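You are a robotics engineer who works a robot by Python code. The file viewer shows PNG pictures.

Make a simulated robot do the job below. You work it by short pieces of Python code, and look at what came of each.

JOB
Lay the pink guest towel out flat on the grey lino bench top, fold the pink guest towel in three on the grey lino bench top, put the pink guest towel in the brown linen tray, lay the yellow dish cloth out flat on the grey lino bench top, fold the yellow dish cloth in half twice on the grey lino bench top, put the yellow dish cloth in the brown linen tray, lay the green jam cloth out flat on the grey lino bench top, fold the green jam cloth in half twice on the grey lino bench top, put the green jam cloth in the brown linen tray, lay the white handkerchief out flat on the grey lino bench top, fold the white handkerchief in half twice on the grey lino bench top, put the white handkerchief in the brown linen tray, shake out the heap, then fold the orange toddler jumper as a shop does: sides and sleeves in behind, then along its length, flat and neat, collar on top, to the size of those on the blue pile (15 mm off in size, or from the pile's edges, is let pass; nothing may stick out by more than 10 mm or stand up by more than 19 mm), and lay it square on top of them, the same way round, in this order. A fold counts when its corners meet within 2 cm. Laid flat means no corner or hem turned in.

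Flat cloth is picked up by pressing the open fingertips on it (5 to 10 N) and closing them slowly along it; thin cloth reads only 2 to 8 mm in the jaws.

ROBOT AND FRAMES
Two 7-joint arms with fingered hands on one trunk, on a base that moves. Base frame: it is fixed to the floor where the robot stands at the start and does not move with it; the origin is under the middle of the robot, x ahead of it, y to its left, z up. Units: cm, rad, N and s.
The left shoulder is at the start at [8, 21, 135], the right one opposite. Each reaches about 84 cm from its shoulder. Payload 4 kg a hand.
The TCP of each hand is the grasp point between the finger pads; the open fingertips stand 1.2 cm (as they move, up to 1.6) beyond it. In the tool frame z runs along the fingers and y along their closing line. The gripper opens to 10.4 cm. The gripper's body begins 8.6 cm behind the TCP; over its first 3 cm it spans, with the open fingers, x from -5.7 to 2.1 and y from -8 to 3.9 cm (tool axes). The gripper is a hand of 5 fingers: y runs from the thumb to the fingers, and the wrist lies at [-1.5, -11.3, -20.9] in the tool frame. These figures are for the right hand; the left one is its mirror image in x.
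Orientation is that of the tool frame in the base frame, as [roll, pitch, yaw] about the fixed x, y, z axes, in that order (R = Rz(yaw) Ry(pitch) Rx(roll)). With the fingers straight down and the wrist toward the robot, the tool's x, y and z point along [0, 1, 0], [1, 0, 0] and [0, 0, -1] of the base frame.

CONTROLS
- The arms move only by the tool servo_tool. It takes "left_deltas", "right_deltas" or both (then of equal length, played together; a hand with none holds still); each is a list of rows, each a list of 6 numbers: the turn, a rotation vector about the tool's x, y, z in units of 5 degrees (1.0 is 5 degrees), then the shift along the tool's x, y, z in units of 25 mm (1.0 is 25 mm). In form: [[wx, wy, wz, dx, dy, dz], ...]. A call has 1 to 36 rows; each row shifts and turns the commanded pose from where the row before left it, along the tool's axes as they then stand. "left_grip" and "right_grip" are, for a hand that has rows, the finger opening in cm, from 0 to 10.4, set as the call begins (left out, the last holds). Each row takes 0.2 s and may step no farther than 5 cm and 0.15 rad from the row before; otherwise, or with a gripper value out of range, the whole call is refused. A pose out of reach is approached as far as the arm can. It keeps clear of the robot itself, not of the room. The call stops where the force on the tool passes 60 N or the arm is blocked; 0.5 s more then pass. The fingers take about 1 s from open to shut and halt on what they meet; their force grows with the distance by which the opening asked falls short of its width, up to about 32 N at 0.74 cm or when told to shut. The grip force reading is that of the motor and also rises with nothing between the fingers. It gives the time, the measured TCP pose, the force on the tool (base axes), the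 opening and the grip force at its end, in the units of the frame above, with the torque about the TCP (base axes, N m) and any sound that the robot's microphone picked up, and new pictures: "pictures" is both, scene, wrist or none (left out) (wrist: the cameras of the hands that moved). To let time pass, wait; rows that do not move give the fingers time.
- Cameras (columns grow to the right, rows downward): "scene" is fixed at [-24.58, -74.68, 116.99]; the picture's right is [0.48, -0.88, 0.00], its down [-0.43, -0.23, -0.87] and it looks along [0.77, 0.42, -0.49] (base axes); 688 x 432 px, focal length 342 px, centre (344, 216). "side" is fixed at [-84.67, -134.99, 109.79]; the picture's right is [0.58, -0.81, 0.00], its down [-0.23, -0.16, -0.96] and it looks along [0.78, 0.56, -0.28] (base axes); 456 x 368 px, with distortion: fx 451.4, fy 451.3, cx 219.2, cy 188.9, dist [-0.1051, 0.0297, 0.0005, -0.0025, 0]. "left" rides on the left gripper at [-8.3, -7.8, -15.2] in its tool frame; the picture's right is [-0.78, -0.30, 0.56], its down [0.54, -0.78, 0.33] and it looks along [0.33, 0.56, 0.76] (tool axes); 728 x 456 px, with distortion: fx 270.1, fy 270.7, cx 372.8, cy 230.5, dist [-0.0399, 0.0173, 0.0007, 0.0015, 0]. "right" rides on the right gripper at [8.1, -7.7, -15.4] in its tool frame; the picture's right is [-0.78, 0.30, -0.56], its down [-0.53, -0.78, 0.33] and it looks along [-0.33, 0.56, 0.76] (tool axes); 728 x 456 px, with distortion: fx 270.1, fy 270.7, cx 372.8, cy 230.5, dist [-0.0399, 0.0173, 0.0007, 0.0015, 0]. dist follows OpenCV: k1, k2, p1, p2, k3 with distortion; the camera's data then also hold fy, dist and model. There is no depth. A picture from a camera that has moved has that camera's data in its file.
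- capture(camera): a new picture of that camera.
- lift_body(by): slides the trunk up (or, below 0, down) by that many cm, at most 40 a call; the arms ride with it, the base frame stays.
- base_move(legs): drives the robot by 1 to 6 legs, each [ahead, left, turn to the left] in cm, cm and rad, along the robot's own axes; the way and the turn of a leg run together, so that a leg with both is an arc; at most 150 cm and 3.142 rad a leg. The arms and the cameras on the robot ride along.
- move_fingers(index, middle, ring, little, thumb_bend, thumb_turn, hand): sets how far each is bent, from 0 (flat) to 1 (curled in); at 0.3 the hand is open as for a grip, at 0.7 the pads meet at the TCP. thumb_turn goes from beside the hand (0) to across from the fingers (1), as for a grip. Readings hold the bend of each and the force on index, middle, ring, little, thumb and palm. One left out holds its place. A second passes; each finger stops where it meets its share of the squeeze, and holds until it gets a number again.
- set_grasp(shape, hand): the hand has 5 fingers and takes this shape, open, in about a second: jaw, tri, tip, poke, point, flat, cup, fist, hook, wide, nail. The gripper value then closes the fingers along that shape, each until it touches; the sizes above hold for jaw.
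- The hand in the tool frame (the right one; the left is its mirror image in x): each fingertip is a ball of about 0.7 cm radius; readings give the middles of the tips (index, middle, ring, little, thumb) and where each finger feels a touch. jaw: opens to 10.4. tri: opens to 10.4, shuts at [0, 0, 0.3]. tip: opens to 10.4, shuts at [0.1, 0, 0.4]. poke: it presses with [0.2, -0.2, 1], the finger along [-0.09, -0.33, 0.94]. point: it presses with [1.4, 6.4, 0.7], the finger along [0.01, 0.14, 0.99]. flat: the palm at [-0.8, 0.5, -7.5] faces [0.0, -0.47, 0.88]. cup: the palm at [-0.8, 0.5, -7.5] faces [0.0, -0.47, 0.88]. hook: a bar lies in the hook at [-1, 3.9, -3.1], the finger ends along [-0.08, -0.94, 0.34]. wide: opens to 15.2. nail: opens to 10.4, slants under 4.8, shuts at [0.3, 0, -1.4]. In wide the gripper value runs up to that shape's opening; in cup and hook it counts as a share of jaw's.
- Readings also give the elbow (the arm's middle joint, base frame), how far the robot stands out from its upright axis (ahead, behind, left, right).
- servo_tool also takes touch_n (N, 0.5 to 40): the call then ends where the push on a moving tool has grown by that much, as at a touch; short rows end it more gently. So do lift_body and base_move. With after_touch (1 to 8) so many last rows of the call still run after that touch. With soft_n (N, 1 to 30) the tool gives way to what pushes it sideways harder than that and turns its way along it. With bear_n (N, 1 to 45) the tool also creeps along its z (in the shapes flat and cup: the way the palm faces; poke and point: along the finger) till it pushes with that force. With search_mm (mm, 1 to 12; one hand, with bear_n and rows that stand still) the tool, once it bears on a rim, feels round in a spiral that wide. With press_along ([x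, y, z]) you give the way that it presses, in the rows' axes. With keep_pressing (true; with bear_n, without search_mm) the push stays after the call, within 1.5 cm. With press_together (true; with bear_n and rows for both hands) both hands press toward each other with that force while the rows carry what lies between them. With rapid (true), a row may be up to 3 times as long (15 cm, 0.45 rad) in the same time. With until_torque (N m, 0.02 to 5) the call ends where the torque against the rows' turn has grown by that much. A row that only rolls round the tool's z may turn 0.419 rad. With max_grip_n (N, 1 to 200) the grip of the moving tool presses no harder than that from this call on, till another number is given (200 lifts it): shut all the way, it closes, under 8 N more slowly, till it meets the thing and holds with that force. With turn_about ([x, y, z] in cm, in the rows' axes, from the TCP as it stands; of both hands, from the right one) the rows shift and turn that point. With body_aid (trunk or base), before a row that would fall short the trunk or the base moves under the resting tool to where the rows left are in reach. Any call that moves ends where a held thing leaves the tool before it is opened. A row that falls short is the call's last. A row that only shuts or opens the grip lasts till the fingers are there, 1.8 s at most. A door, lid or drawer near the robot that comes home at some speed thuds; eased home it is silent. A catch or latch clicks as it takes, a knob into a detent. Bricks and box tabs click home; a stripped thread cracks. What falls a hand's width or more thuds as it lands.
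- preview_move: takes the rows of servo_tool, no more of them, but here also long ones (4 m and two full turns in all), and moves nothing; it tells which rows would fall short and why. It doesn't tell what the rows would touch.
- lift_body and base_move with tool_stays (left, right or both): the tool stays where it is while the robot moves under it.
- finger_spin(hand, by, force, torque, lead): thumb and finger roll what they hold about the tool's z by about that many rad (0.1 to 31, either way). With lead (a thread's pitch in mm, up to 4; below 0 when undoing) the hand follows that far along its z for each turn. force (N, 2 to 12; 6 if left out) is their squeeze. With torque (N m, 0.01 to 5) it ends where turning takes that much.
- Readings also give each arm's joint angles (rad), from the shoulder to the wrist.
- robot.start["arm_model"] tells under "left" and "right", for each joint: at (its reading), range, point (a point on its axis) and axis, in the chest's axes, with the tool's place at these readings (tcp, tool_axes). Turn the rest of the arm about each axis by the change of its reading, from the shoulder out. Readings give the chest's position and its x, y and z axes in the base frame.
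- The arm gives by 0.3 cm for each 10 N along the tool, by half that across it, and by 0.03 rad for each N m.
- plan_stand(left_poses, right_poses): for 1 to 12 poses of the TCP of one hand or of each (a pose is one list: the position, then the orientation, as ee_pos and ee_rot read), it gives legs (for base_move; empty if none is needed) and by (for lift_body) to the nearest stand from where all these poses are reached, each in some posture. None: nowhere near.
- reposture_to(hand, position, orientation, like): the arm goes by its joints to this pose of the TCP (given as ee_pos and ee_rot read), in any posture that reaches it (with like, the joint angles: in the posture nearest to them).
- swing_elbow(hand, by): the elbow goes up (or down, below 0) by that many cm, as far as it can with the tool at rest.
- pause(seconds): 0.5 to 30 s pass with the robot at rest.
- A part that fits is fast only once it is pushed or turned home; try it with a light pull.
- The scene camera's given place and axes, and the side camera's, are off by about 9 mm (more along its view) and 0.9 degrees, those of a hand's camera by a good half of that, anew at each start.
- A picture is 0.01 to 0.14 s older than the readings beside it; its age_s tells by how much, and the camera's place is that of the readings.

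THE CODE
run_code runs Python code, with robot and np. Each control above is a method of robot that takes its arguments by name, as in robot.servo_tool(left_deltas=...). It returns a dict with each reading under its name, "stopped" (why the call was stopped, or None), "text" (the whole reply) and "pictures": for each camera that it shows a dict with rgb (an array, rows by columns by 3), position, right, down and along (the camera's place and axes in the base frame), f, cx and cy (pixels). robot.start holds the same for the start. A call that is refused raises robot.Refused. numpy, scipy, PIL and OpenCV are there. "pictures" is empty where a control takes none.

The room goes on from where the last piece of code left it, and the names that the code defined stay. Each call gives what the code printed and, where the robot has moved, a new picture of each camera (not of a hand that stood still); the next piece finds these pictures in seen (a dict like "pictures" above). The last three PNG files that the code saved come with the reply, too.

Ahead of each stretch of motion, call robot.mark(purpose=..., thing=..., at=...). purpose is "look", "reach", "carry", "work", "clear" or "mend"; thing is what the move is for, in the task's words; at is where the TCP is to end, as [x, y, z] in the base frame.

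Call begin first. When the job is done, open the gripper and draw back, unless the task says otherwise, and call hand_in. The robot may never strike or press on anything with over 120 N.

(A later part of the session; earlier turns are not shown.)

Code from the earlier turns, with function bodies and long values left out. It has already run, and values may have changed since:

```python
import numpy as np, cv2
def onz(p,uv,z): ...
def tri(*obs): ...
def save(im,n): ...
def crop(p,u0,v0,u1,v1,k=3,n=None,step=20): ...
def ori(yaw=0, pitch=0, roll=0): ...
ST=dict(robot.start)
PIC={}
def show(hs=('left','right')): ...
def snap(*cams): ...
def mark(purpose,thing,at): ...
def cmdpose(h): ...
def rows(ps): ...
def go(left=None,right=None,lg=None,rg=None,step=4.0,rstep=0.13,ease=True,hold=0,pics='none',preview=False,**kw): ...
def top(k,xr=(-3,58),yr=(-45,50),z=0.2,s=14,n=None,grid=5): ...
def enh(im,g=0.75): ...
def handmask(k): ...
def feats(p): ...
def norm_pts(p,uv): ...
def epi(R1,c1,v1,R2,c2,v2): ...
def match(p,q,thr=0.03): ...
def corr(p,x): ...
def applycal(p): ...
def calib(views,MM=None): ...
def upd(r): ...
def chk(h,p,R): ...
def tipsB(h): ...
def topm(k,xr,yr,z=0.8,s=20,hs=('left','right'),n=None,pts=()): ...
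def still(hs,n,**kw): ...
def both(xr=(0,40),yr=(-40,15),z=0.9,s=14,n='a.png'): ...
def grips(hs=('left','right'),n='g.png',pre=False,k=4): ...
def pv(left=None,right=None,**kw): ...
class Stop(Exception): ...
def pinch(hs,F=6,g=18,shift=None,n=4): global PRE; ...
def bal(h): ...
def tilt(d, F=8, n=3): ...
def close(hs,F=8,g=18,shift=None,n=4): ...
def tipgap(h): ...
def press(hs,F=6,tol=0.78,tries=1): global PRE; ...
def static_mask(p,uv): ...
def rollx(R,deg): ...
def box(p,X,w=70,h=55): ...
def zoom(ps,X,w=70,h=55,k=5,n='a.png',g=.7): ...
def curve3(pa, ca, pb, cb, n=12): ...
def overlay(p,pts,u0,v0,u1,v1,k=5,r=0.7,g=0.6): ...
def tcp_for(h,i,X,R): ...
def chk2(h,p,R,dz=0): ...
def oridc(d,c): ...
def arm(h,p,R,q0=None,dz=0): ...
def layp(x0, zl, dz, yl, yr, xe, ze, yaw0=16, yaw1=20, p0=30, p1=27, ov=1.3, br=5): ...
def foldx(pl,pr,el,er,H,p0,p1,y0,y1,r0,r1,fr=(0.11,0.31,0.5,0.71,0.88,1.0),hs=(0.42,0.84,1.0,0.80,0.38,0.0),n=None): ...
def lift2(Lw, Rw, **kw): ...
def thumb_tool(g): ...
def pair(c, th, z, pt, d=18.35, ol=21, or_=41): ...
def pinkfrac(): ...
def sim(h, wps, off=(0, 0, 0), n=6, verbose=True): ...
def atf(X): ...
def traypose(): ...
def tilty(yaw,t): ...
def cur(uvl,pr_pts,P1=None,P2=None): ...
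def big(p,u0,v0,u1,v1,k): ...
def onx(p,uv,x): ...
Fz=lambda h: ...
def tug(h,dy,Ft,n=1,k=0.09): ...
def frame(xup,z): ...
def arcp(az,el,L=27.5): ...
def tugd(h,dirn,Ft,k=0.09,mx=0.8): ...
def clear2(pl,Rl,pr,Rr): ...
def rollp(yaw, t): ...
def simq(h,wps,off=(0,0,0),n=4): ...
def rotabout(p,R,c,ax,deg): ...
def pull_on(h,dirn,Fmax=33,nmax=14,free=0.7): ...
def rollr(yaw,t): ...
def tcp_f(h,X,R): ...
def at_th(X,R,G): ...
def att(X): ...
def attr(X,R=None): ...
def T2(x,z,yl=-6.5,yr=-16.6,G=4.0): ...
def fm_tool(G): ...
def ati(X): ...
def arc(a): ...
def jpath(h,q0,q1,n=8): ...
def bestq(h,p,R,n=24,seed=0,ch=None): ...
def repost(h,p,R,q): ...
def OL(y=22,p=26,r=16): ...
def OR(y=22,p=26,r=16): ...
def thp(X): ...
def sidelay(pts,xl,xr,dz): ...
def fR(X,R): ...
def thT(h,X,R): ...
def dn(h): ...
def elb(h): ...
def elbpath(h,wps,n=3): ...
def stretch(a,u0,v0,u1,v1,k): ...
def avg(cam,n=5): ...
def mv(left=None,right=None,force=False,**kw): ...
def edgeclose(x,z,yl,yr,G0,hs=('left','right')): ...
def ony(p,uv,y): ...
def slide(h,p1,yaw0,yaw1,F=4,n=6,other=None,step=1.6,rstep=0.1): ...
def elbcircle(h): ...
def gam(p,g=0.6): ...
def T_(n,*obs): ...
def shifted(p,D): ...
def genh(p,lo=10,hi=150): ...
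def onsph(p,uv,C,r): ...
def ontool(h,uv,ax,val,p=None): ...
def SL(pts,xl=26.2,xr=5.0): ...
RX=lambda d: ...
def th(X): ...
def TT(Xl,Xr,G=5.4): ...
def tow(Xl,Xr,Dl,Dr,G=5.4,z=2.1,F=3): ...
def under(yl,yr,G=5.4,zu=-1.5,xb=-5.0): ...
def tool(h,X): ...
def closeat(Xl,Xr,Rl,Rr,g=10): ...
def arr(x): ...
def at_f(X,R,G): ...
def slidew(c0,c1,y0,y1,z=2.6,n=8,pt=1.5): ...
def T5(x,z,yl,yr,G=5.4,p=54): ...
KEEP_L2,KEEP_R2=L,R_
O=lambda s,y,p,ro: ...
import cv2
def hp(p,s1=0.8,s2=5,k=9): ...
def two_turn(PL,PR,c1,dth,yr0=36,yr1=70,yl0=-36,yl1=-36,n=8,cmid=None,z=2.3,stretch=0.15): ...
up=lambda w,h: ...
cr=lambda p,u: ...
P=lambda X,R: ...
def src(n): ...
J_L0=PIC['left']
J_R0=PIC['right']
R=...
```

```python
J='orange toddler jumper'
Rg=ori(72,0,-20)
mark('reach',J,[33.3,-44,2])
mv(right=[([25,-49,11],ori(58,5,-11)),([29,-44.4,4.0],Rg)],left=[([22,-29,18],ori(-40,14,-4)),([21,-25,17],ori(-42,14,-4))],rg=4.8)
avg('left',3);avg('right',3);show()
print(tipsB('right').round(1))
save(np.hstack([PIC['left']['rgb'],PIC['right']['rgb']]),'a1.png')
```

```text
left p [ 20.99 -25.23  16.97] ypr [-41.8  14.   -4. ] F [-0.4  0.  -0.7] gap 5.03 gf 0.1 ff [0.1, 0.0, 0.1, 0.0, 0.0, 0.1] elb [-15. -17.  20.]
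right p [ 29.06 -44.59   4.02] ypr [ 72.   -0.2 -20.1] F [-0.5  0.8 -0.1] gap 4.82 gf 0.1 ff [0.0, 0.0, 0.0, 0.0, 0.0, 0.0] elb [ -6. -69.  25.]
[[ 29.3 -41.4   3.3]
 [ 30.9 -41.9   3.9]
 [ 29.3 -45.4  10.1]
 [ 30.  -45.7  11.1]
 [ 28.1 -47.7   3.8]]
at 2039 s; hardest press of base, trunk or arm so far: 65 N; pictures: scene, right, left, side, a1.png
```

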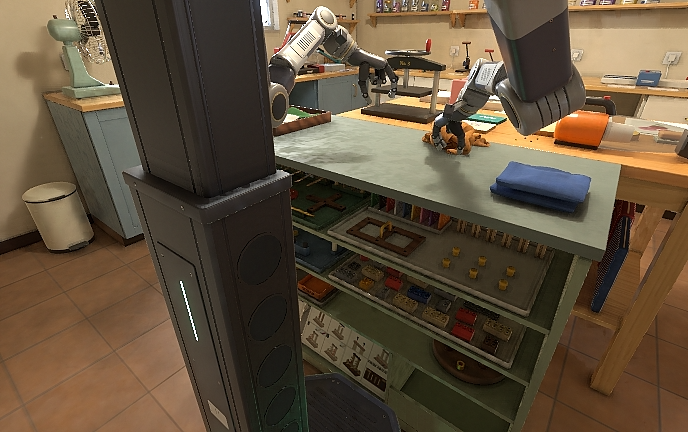

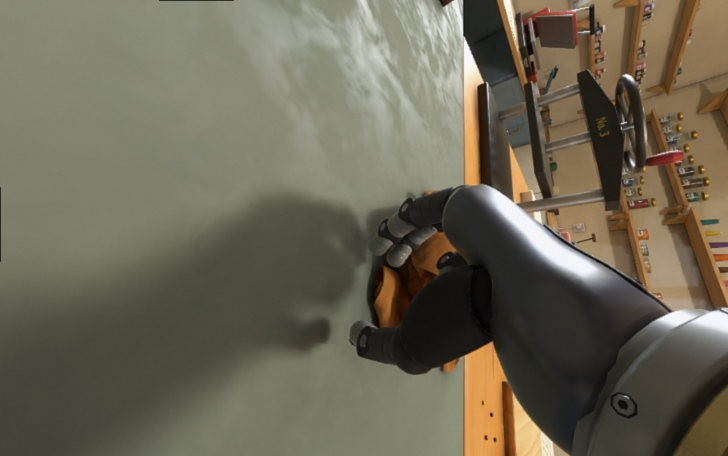

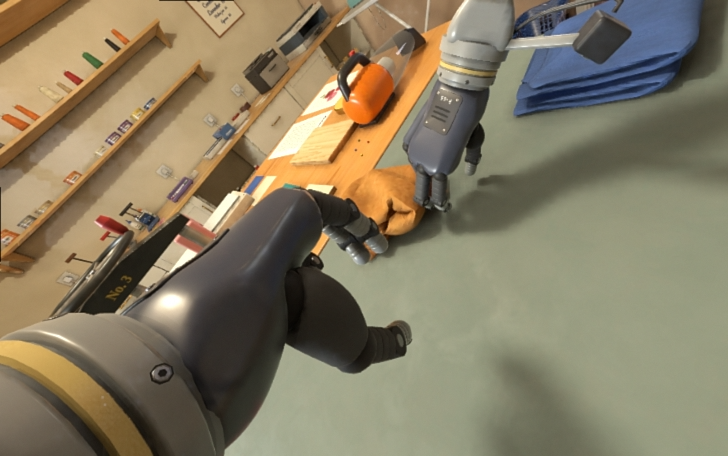

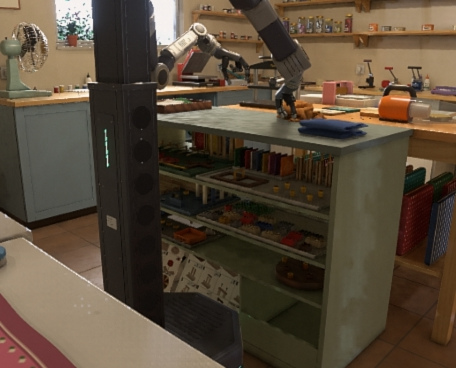

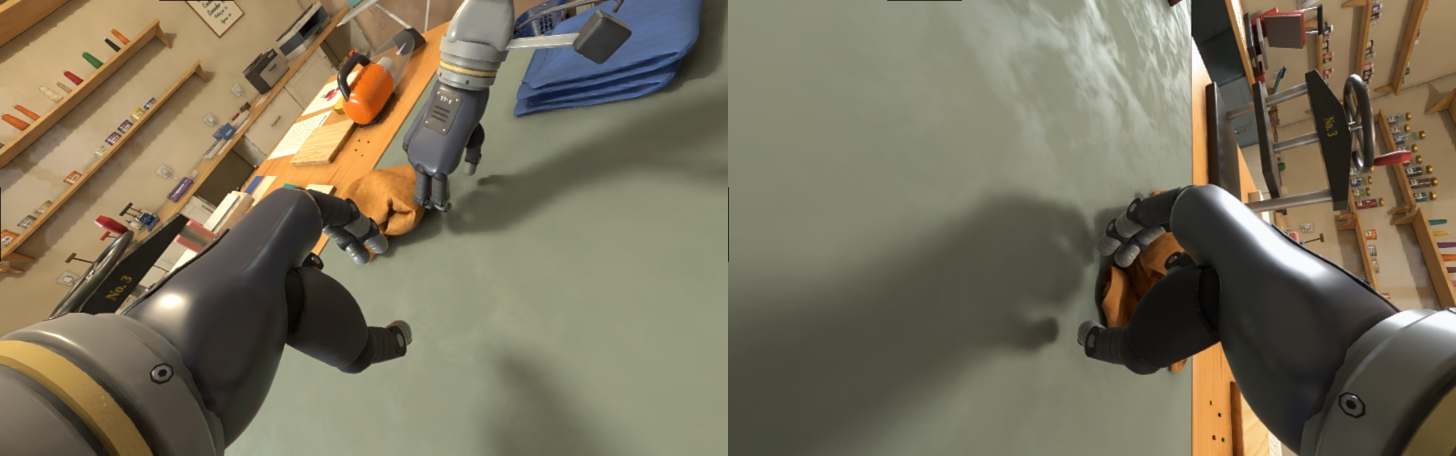

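```python
mv(right=[([31.6,-44.2,2.6],Rg),([33.5,-44.1,2.2],Rg)],step=1.5)
show(['right'])
still(['right'],3,bear_n=2,press_along=dn('right'))
show(['right'])
still(['right'],7,right_grip=0,max_grip_n=10)
show(['right']); print(tipgap('right'))
snap('right','left')
crop(PIC['right'],300,190,480,370,k=5,n='a1.png')
```

```text
right p [ 33.51 -43.87   2.59] ypr [ 72.2   0.5 -19.7] F [-2.   0.1  5.2] gap 4.8 gf 0.1 ff [3.9, 0.0, 0.0, 0.0, 0.1, 0.0] elb [ -2. -65.  28.]
right p [ 33.41 -43.85   2.61] ypr [ 72.    0.4 -19.7] F [-2.6 -1.   3.8] gap 4.74 gf 0.0 ff [3.7, 0.0, 0.0, 0.1, 0.1, 0.1] elb [ -2. -65.  28.]
right p [ 33.45 -43.89   2.6 ] ypr [ 72.    0.4 -19.9] F [0.8 0.4 3.6] gap 0.0 gf 0.1 ff [3.6, 0.0, 0.0, 0.0, 0.0, 0.0] elb [ -3. -65.  28.]
[1.74, 1.63]
at 2044 s; hardest press of base, trunk or arm so far: 65 N; pictures: scene, right, side, a1.png
```

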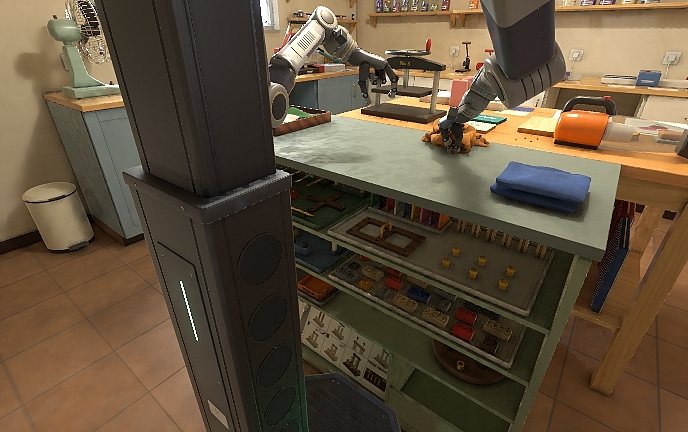

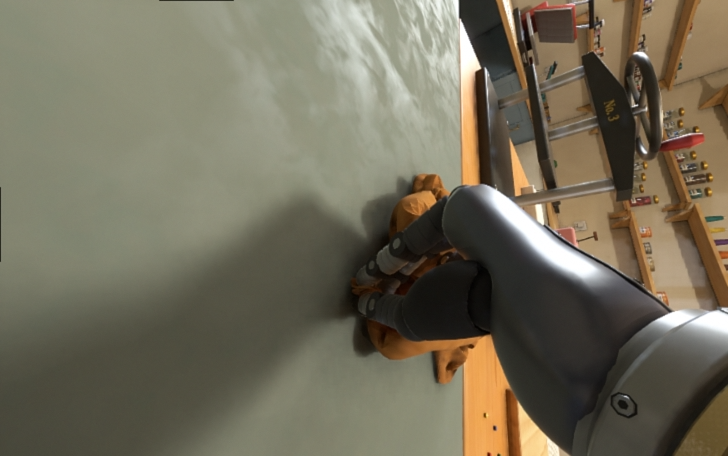

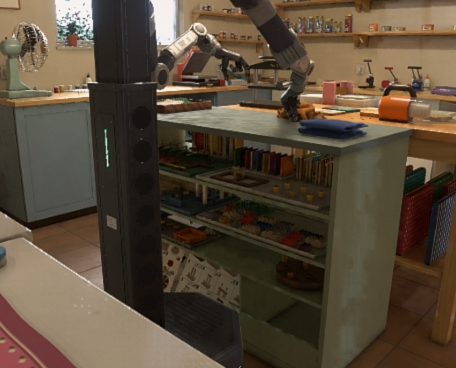

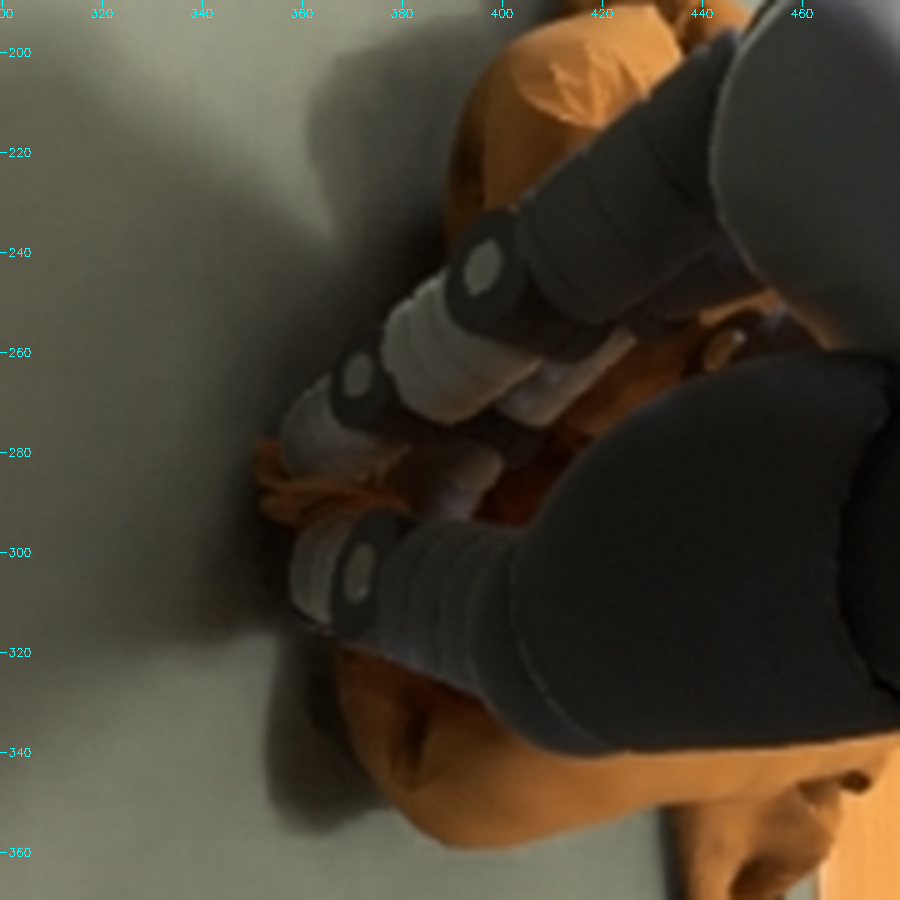

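```python
still(['right'],4,right_grip=0,max_grip_n=12)
show(['right']); print(tipgap('right'))
snap('right')
crop(PIC['right'],320,230,440,340,k=6,n='a1.png')
```

```text
right p [ 33.47 -43.93   2.59] ypr [ 71.9   0.3 -19.9] F [0.9 0.8 3.1] gap 0.0 gf 12.0 ff [2.5, 0.0, 0.0, 0.0, 0.1, 0.0] elb [ -3. -65.  28.]
[1.29, 1.3]
at 2045 s; hardest press of base, trunk or arm so far: 65 N; pictures: scene, side, a1.png
```

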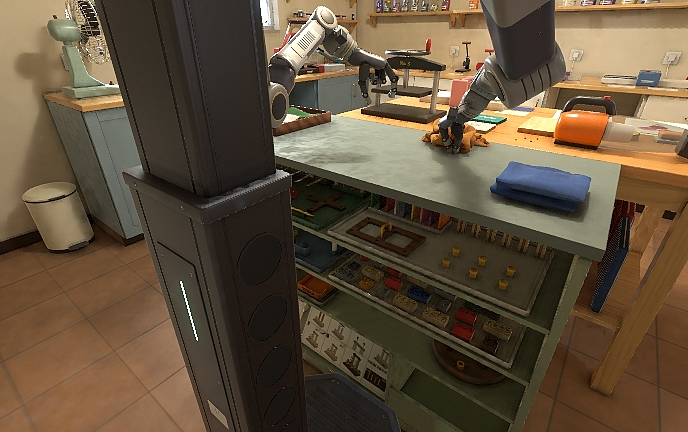

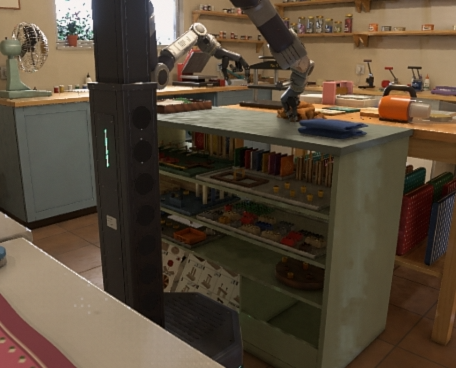

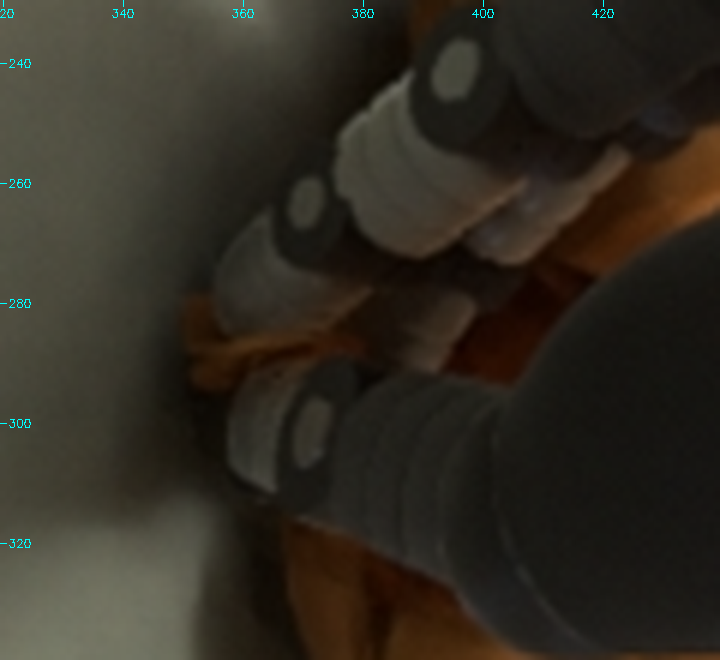

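```python
mark('work',J,[26,-46,52])
mv(right=[([31,-44.5,10],ori(70,5,-15)),([28,-45.5,30],ori(62,28,-5)),([26,-46,52],ori(55,55,0))],step=3.5)
robot.pause(seconds=0.5)
avg('left',3);snap('right','scene','side');show()
crop(PIC['scene'],330,0,560,190,k=6,n='a1.png')
```

```text
left p [ 21.02 -25.26  16.97] ypr [-41.9  13.9  -4. ] F [ 0.6  0.8 -0.4] gap 5.03 gf 0.1 ff [0.0, 0.1, 0.0, 0.0, 0.0, 0.0] elb [-15. -17.  20.]
right p [ 25.86 -46.06  52.04] ypr [54.9 55.1  0.5] F [-0.5 -0.1 -1. ] gap 0.0 gf 12.5 ff [0.0, 0.0, 0.0, 0.1, 0.0, 0.0] elb [ -2. -73.  30.]
at 2052 s; hardest press of base, trunk or arm so far: 65 N; pictures: scene, right, side, a1.png
```

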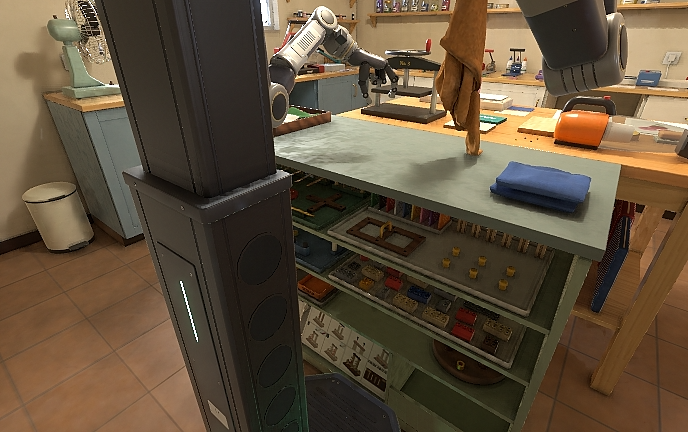

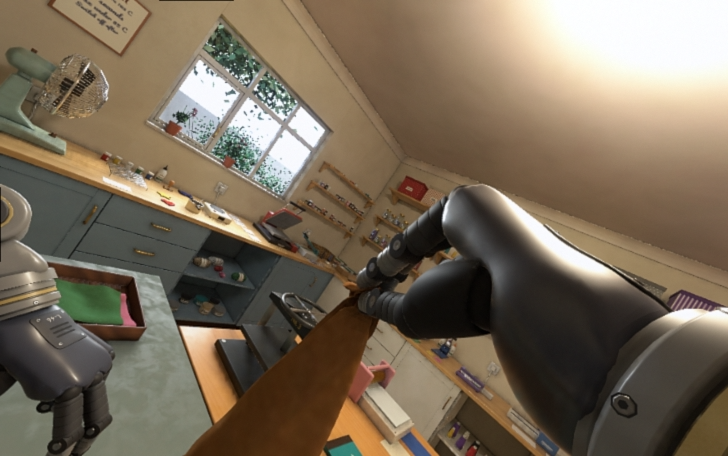

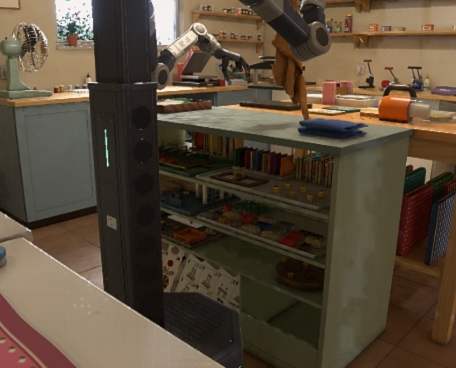

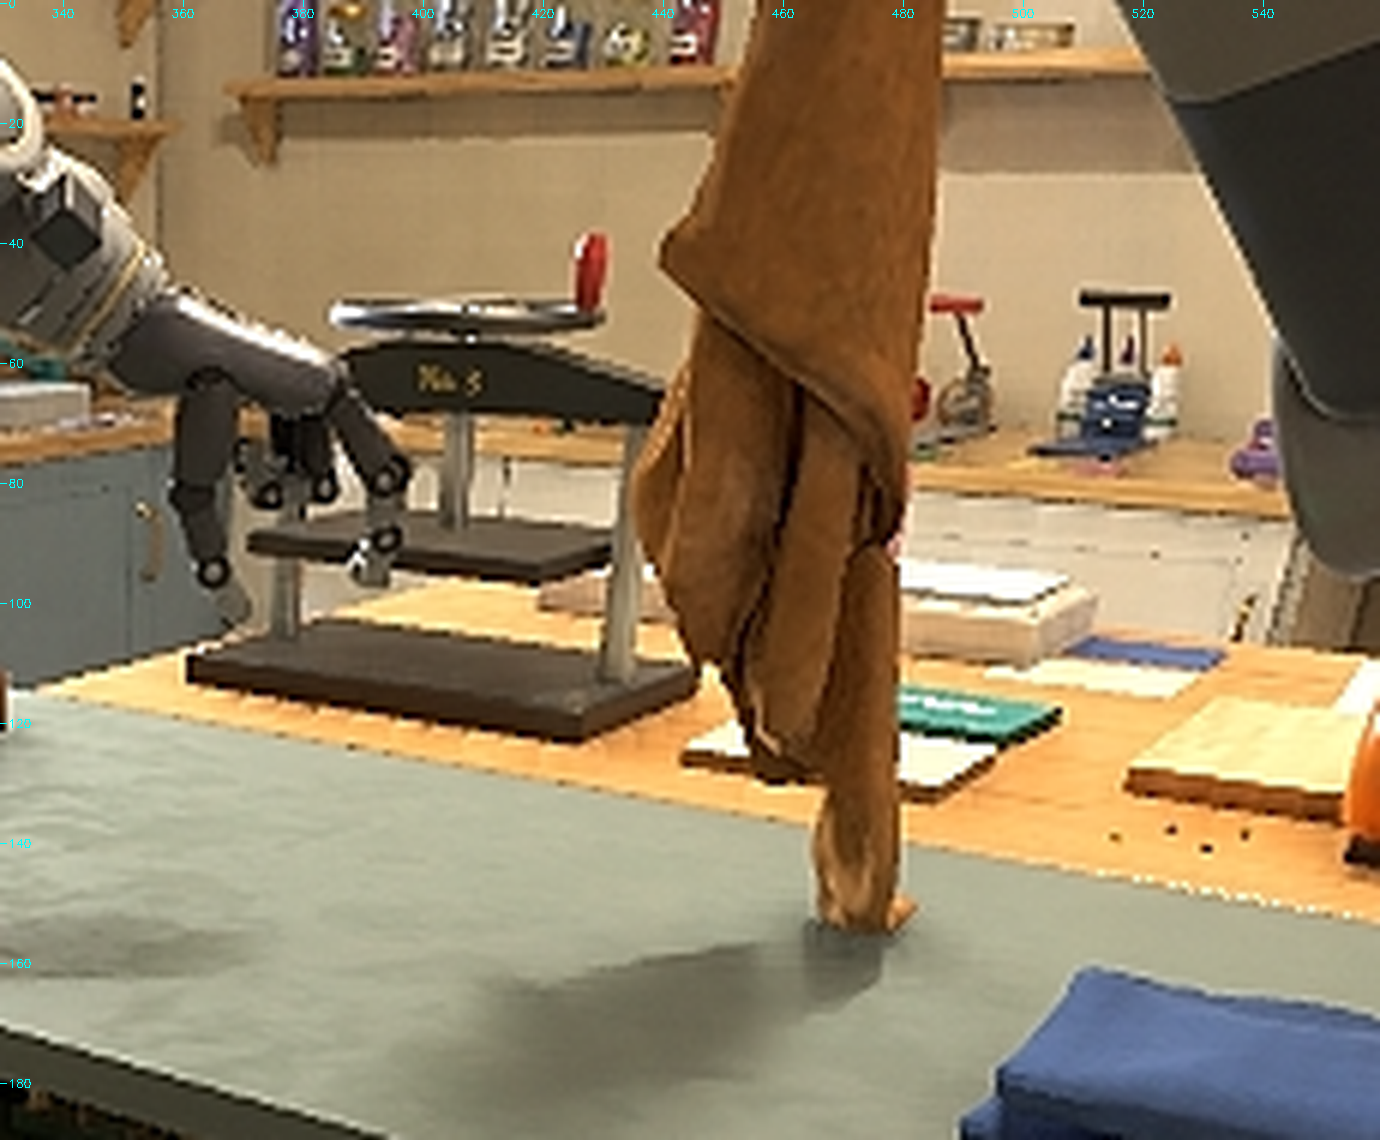

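```python
avg('left',6); avg('side',6); avg('scene',6); avg('right',4)
save(cv2.resize(PIC['left']['rgb'],None,fx=2.5,fy=2.5,interpolation=cv2.INTER_CUBIC),'a1.png')
crop(PIC['side'],240,0,350,140,k=8,n='b1.png')
save(cv2.resize(gam(PIC['right']['rgb'],0.7) if callable(gam) else PIC['right']['rgb'],None,fx=2,fy=2,interpolation=cv2.INTER_CUBIC),'c1.png')
```

```text
Traceback (most recent call last):
  File "code671", line 4, in <module>
    save(cv2.resize(gam(PIC['right']['rgb'],0.7) if callable(gam) else PIC['right']['rgb'],None,fx=2,fy=2,interpolation=cv2.INTER_CUBIC),'c1.png')
                    ~~~^^^^^^^^^^^^^^^^^^^^^^^^^
  File "code500", line 2, in gam
    def gam(p,g=0.6): return dict(p,rgb=(255*(p['rgb']/255.)**g).astype(np.uint8))
                                              ~^^^^^^^
IndexError: only integers, slices (`:`), ellipsis (`...`), numpy.newaxis (`None`) and integer or boolean arrays are valid indices
at 2052 s; hardest press of base, trunk or arm so far: 65 N; pictures: a1.png, b1.png
```

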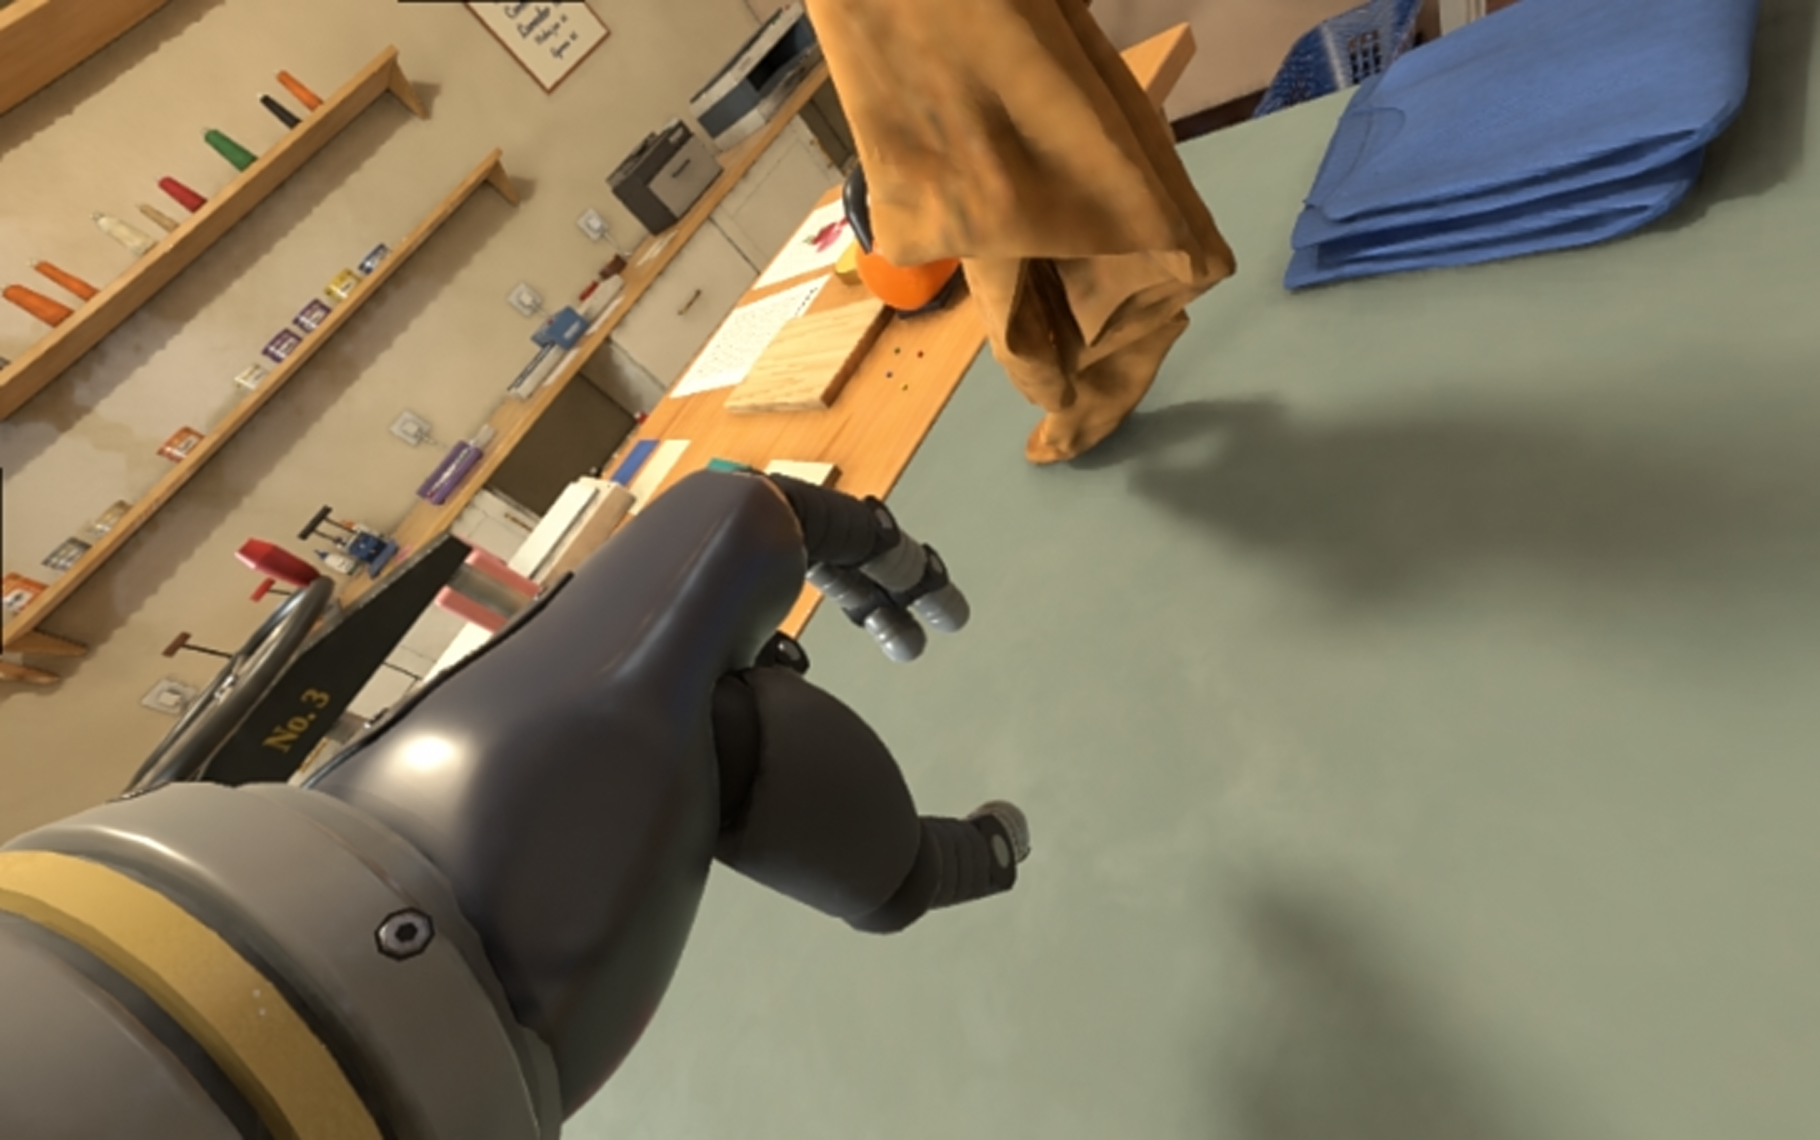

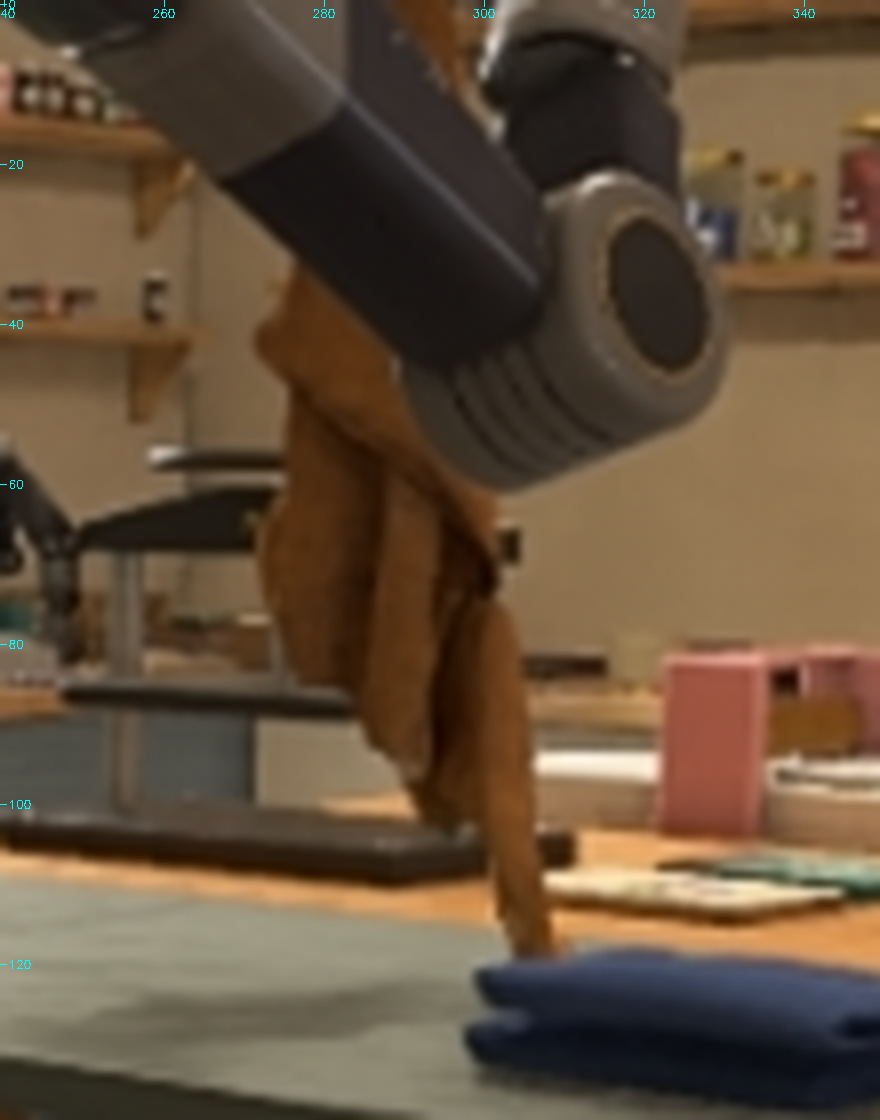

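```python
pl,ps,pd=PIC['left'],PIC['scene'],PIC['side']
print('cuff',onz(pl,(412,183),0.7).round(1),onz(pl,(445,165),1.2).round(1))
for nm,a in (('c1',(350,103)),('c2',(493,107)),('c3',(474,127)),('c4',(425,163)),('c5',(402,137))):
    for nb,b in (('s1',(440,42)),('s2',(435,83)),('s3',(446,110)),('s4',(458,124)),('s5',(461,130)),('s6',(479,88))):
        X,e=tri((pl,a),(ps,b))
        if e[0]<1.0: print(nm,nb,X.round(1),e)
for b,d in (((440,42),(271,42)),((435,83),(271,68)),((446,110),(277,85)),((458,124),(291,97)),((461,130),(296,103)),((479,88),(301,73))):
    print(b,tri((ps,b),(pd,d)))
crop(pl,310,0,510,195,k=7,n='a1.png')
crop(gam(PIC['right']),160,260,420,456,k=6,n='b1.png')
```

```text
cuff [ 40.  -46.9   0.7] [ 34.6 -50.6   1.2]
c1 s6 [ 39.7 -46.3  18. ] [0.7, 0.7]
c2 s3 [ 20.4 -44.9  14.5] [0.34, 0.34]
c2 s4 [ 22.2 -48.2  11.6] [0.83, 0.83]
c3 s3 [ 22.4 -44.   13.8] [0.05, 0.05]
c3 s4 [ 24.5 -47.1  10.6] [0.39, 0.39]
c3 s5 [ 25.2 -48.2   9.4] [0.75, 0.75]
c4 s3 [ 28.3 -41.4  12.1] [0.49, 0.49]
c4 s4 [ 31.7 -44.4   8.5] [0.09, 0.09]
c4 s5 [ 32.8 -45.4   7. ] [0.27, 0.27]
c5 s2 [ 25.7 -38.4  19. ] [0.62, 0.62]
(440, 42) (array([ 23.68672388, -39.61180582,  29.22939769]), [0.03, 0.03])
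(435, 83) (array([ 24.53110972, -39.24736313,  19.72503383]), [0.03, 0.03])
(446, 110) (array([ 22.21569126, -44.03442   ,  13.79235992]), [0.07, 0.07])
(458, 124) (array([ 30.10185114, -45.01656693,   8.90628827]), [0.01, 0.01])
(461, 130) (array([ 34.03098696, -44.80428535,   6.35256233]), [0.05, 0.05])
(479, 88) (array([ 31.14415103, -48.54933436,  18.29228047]), [0.26, 0.26])
at 2052 s; hardest press of base, trunk or arm so far: 65 N; pictures: a1.png, b1.png
```

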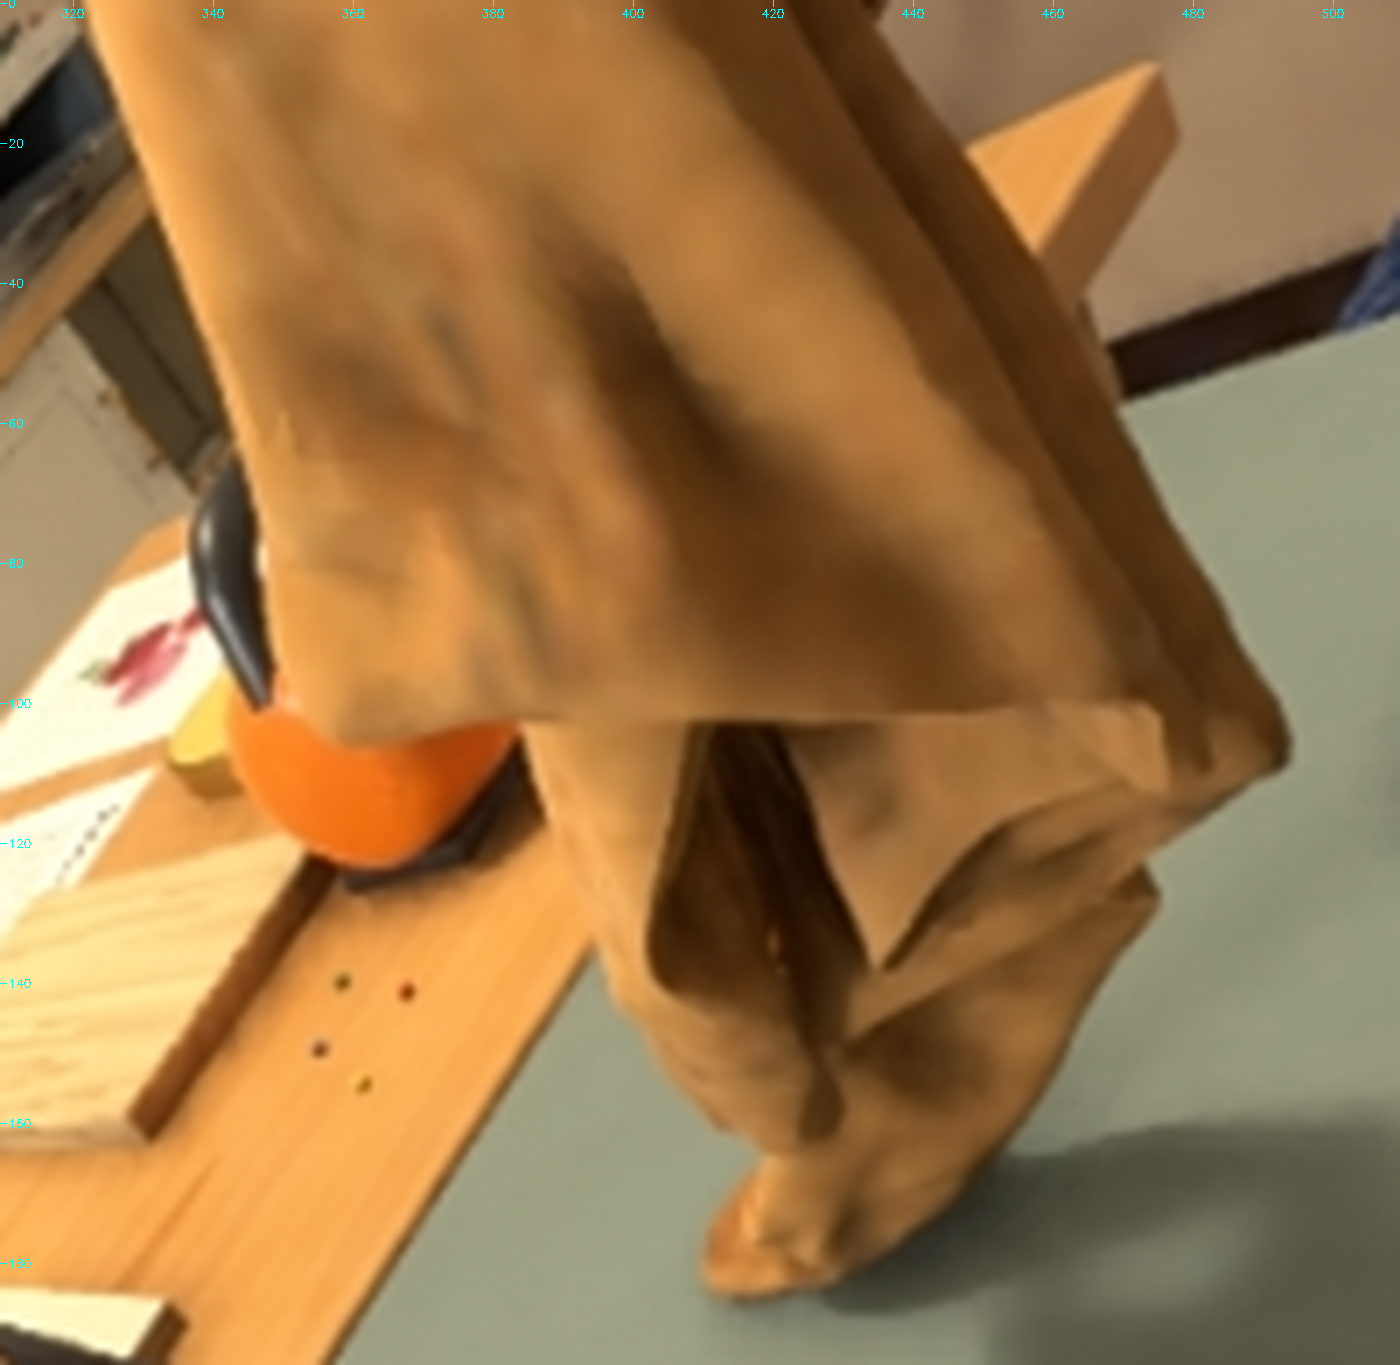

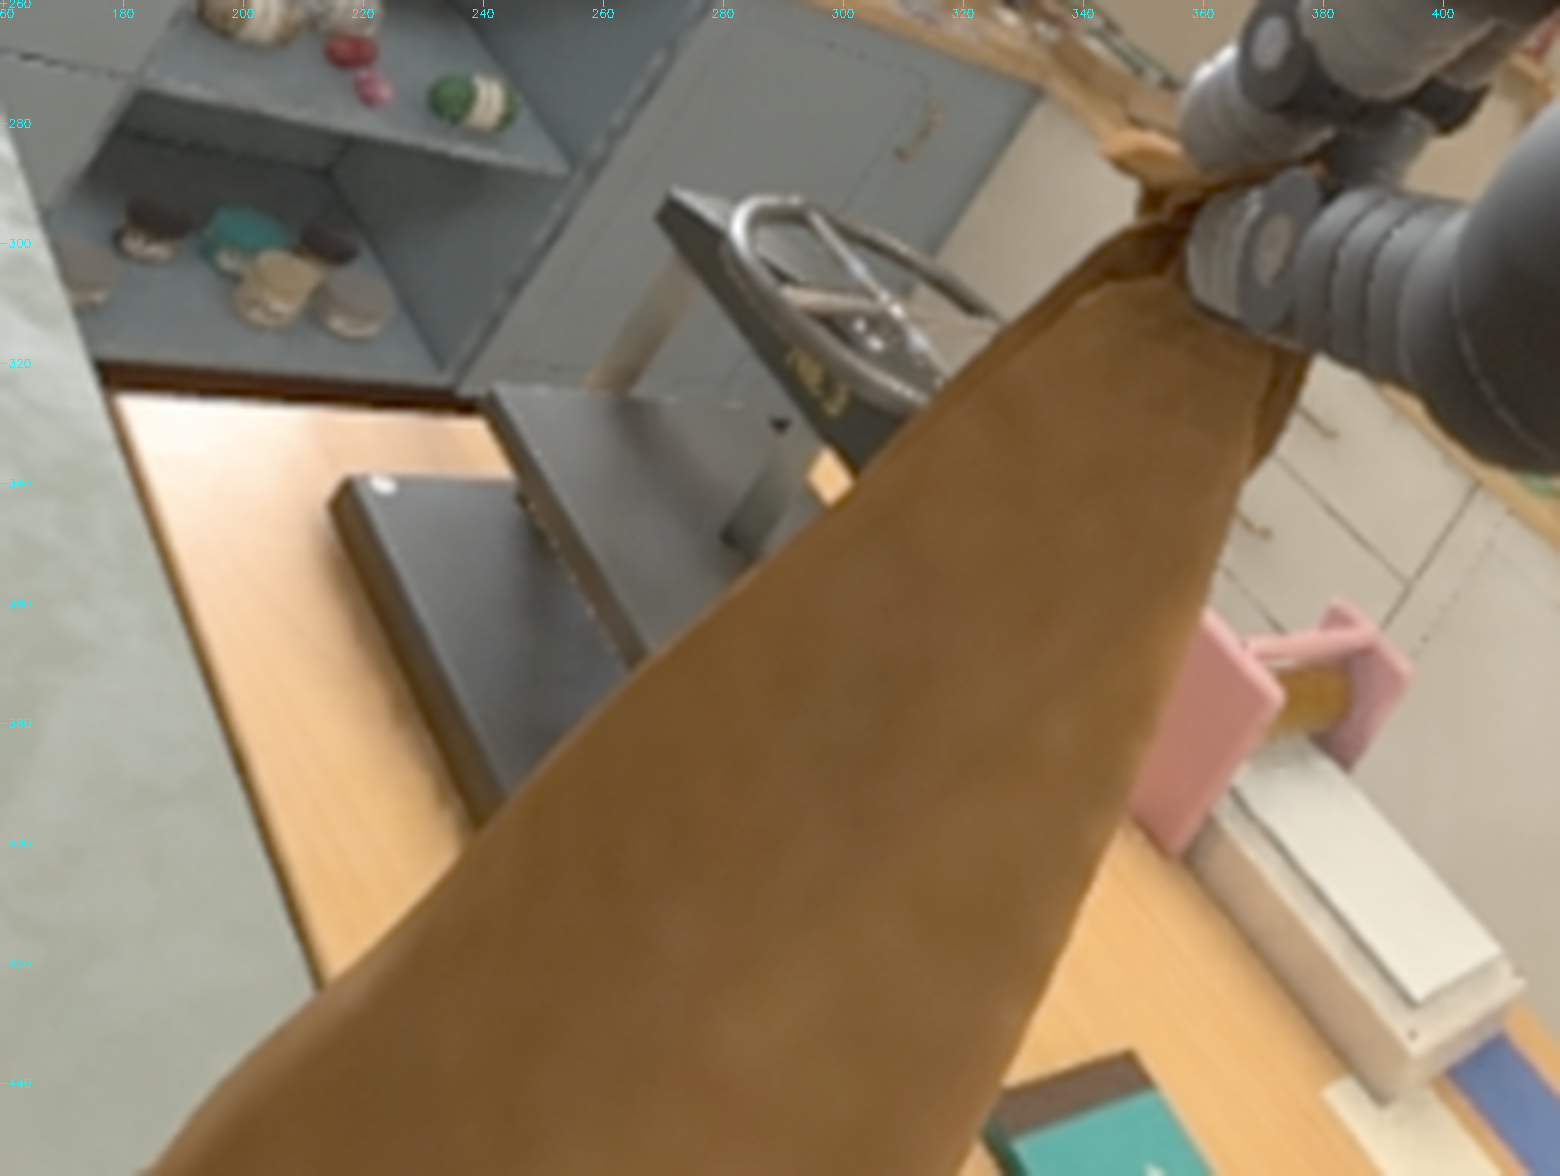

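```python
mark('work',J,[25,-46,70])
mv(right=[([25,-46,70],ori(55,75,0))],left=[([15,-26,22],ori(-50,48,0))],step=3)
upd(robot.pause(seconds=1.5))
avg('left',4);avg('scene',4);avg('side',4);show()
crop(PIC['scene'],400,0,540,170,k=7,n='a1.png')
save(cv2.resize(PIC['left']['rgb'],None,fx=2.5,fy=2.5,interpolation=cv2.INTER_CUBIC),'b1.png')
```

```text
left p [ 15.12 -25.98  22.05] ypr [-50.2  48.1  -0. ] F [-0.2  0.4  0.4] gap 5.03 gf 0.0 ff [0.0, 0.0, 0.1, 0.0, 0.0, 0.0] elb [-23. -21.  17.]
right p [ 25.08 -45.84  69.88] ypr [55.5 75.1 -1.1] F [ 0.2  0.4 -0.4] gap 0.0 gf 12.0 ff [0.0, 0.0, 0.0, 0.0, 0.0, 0.1] elb [  2. -71.  37.]
at 2062 s; hardest press of base, trunk or arm so far: 65 N; pictures: scene, right, left, side, a1.png, b1.png
```

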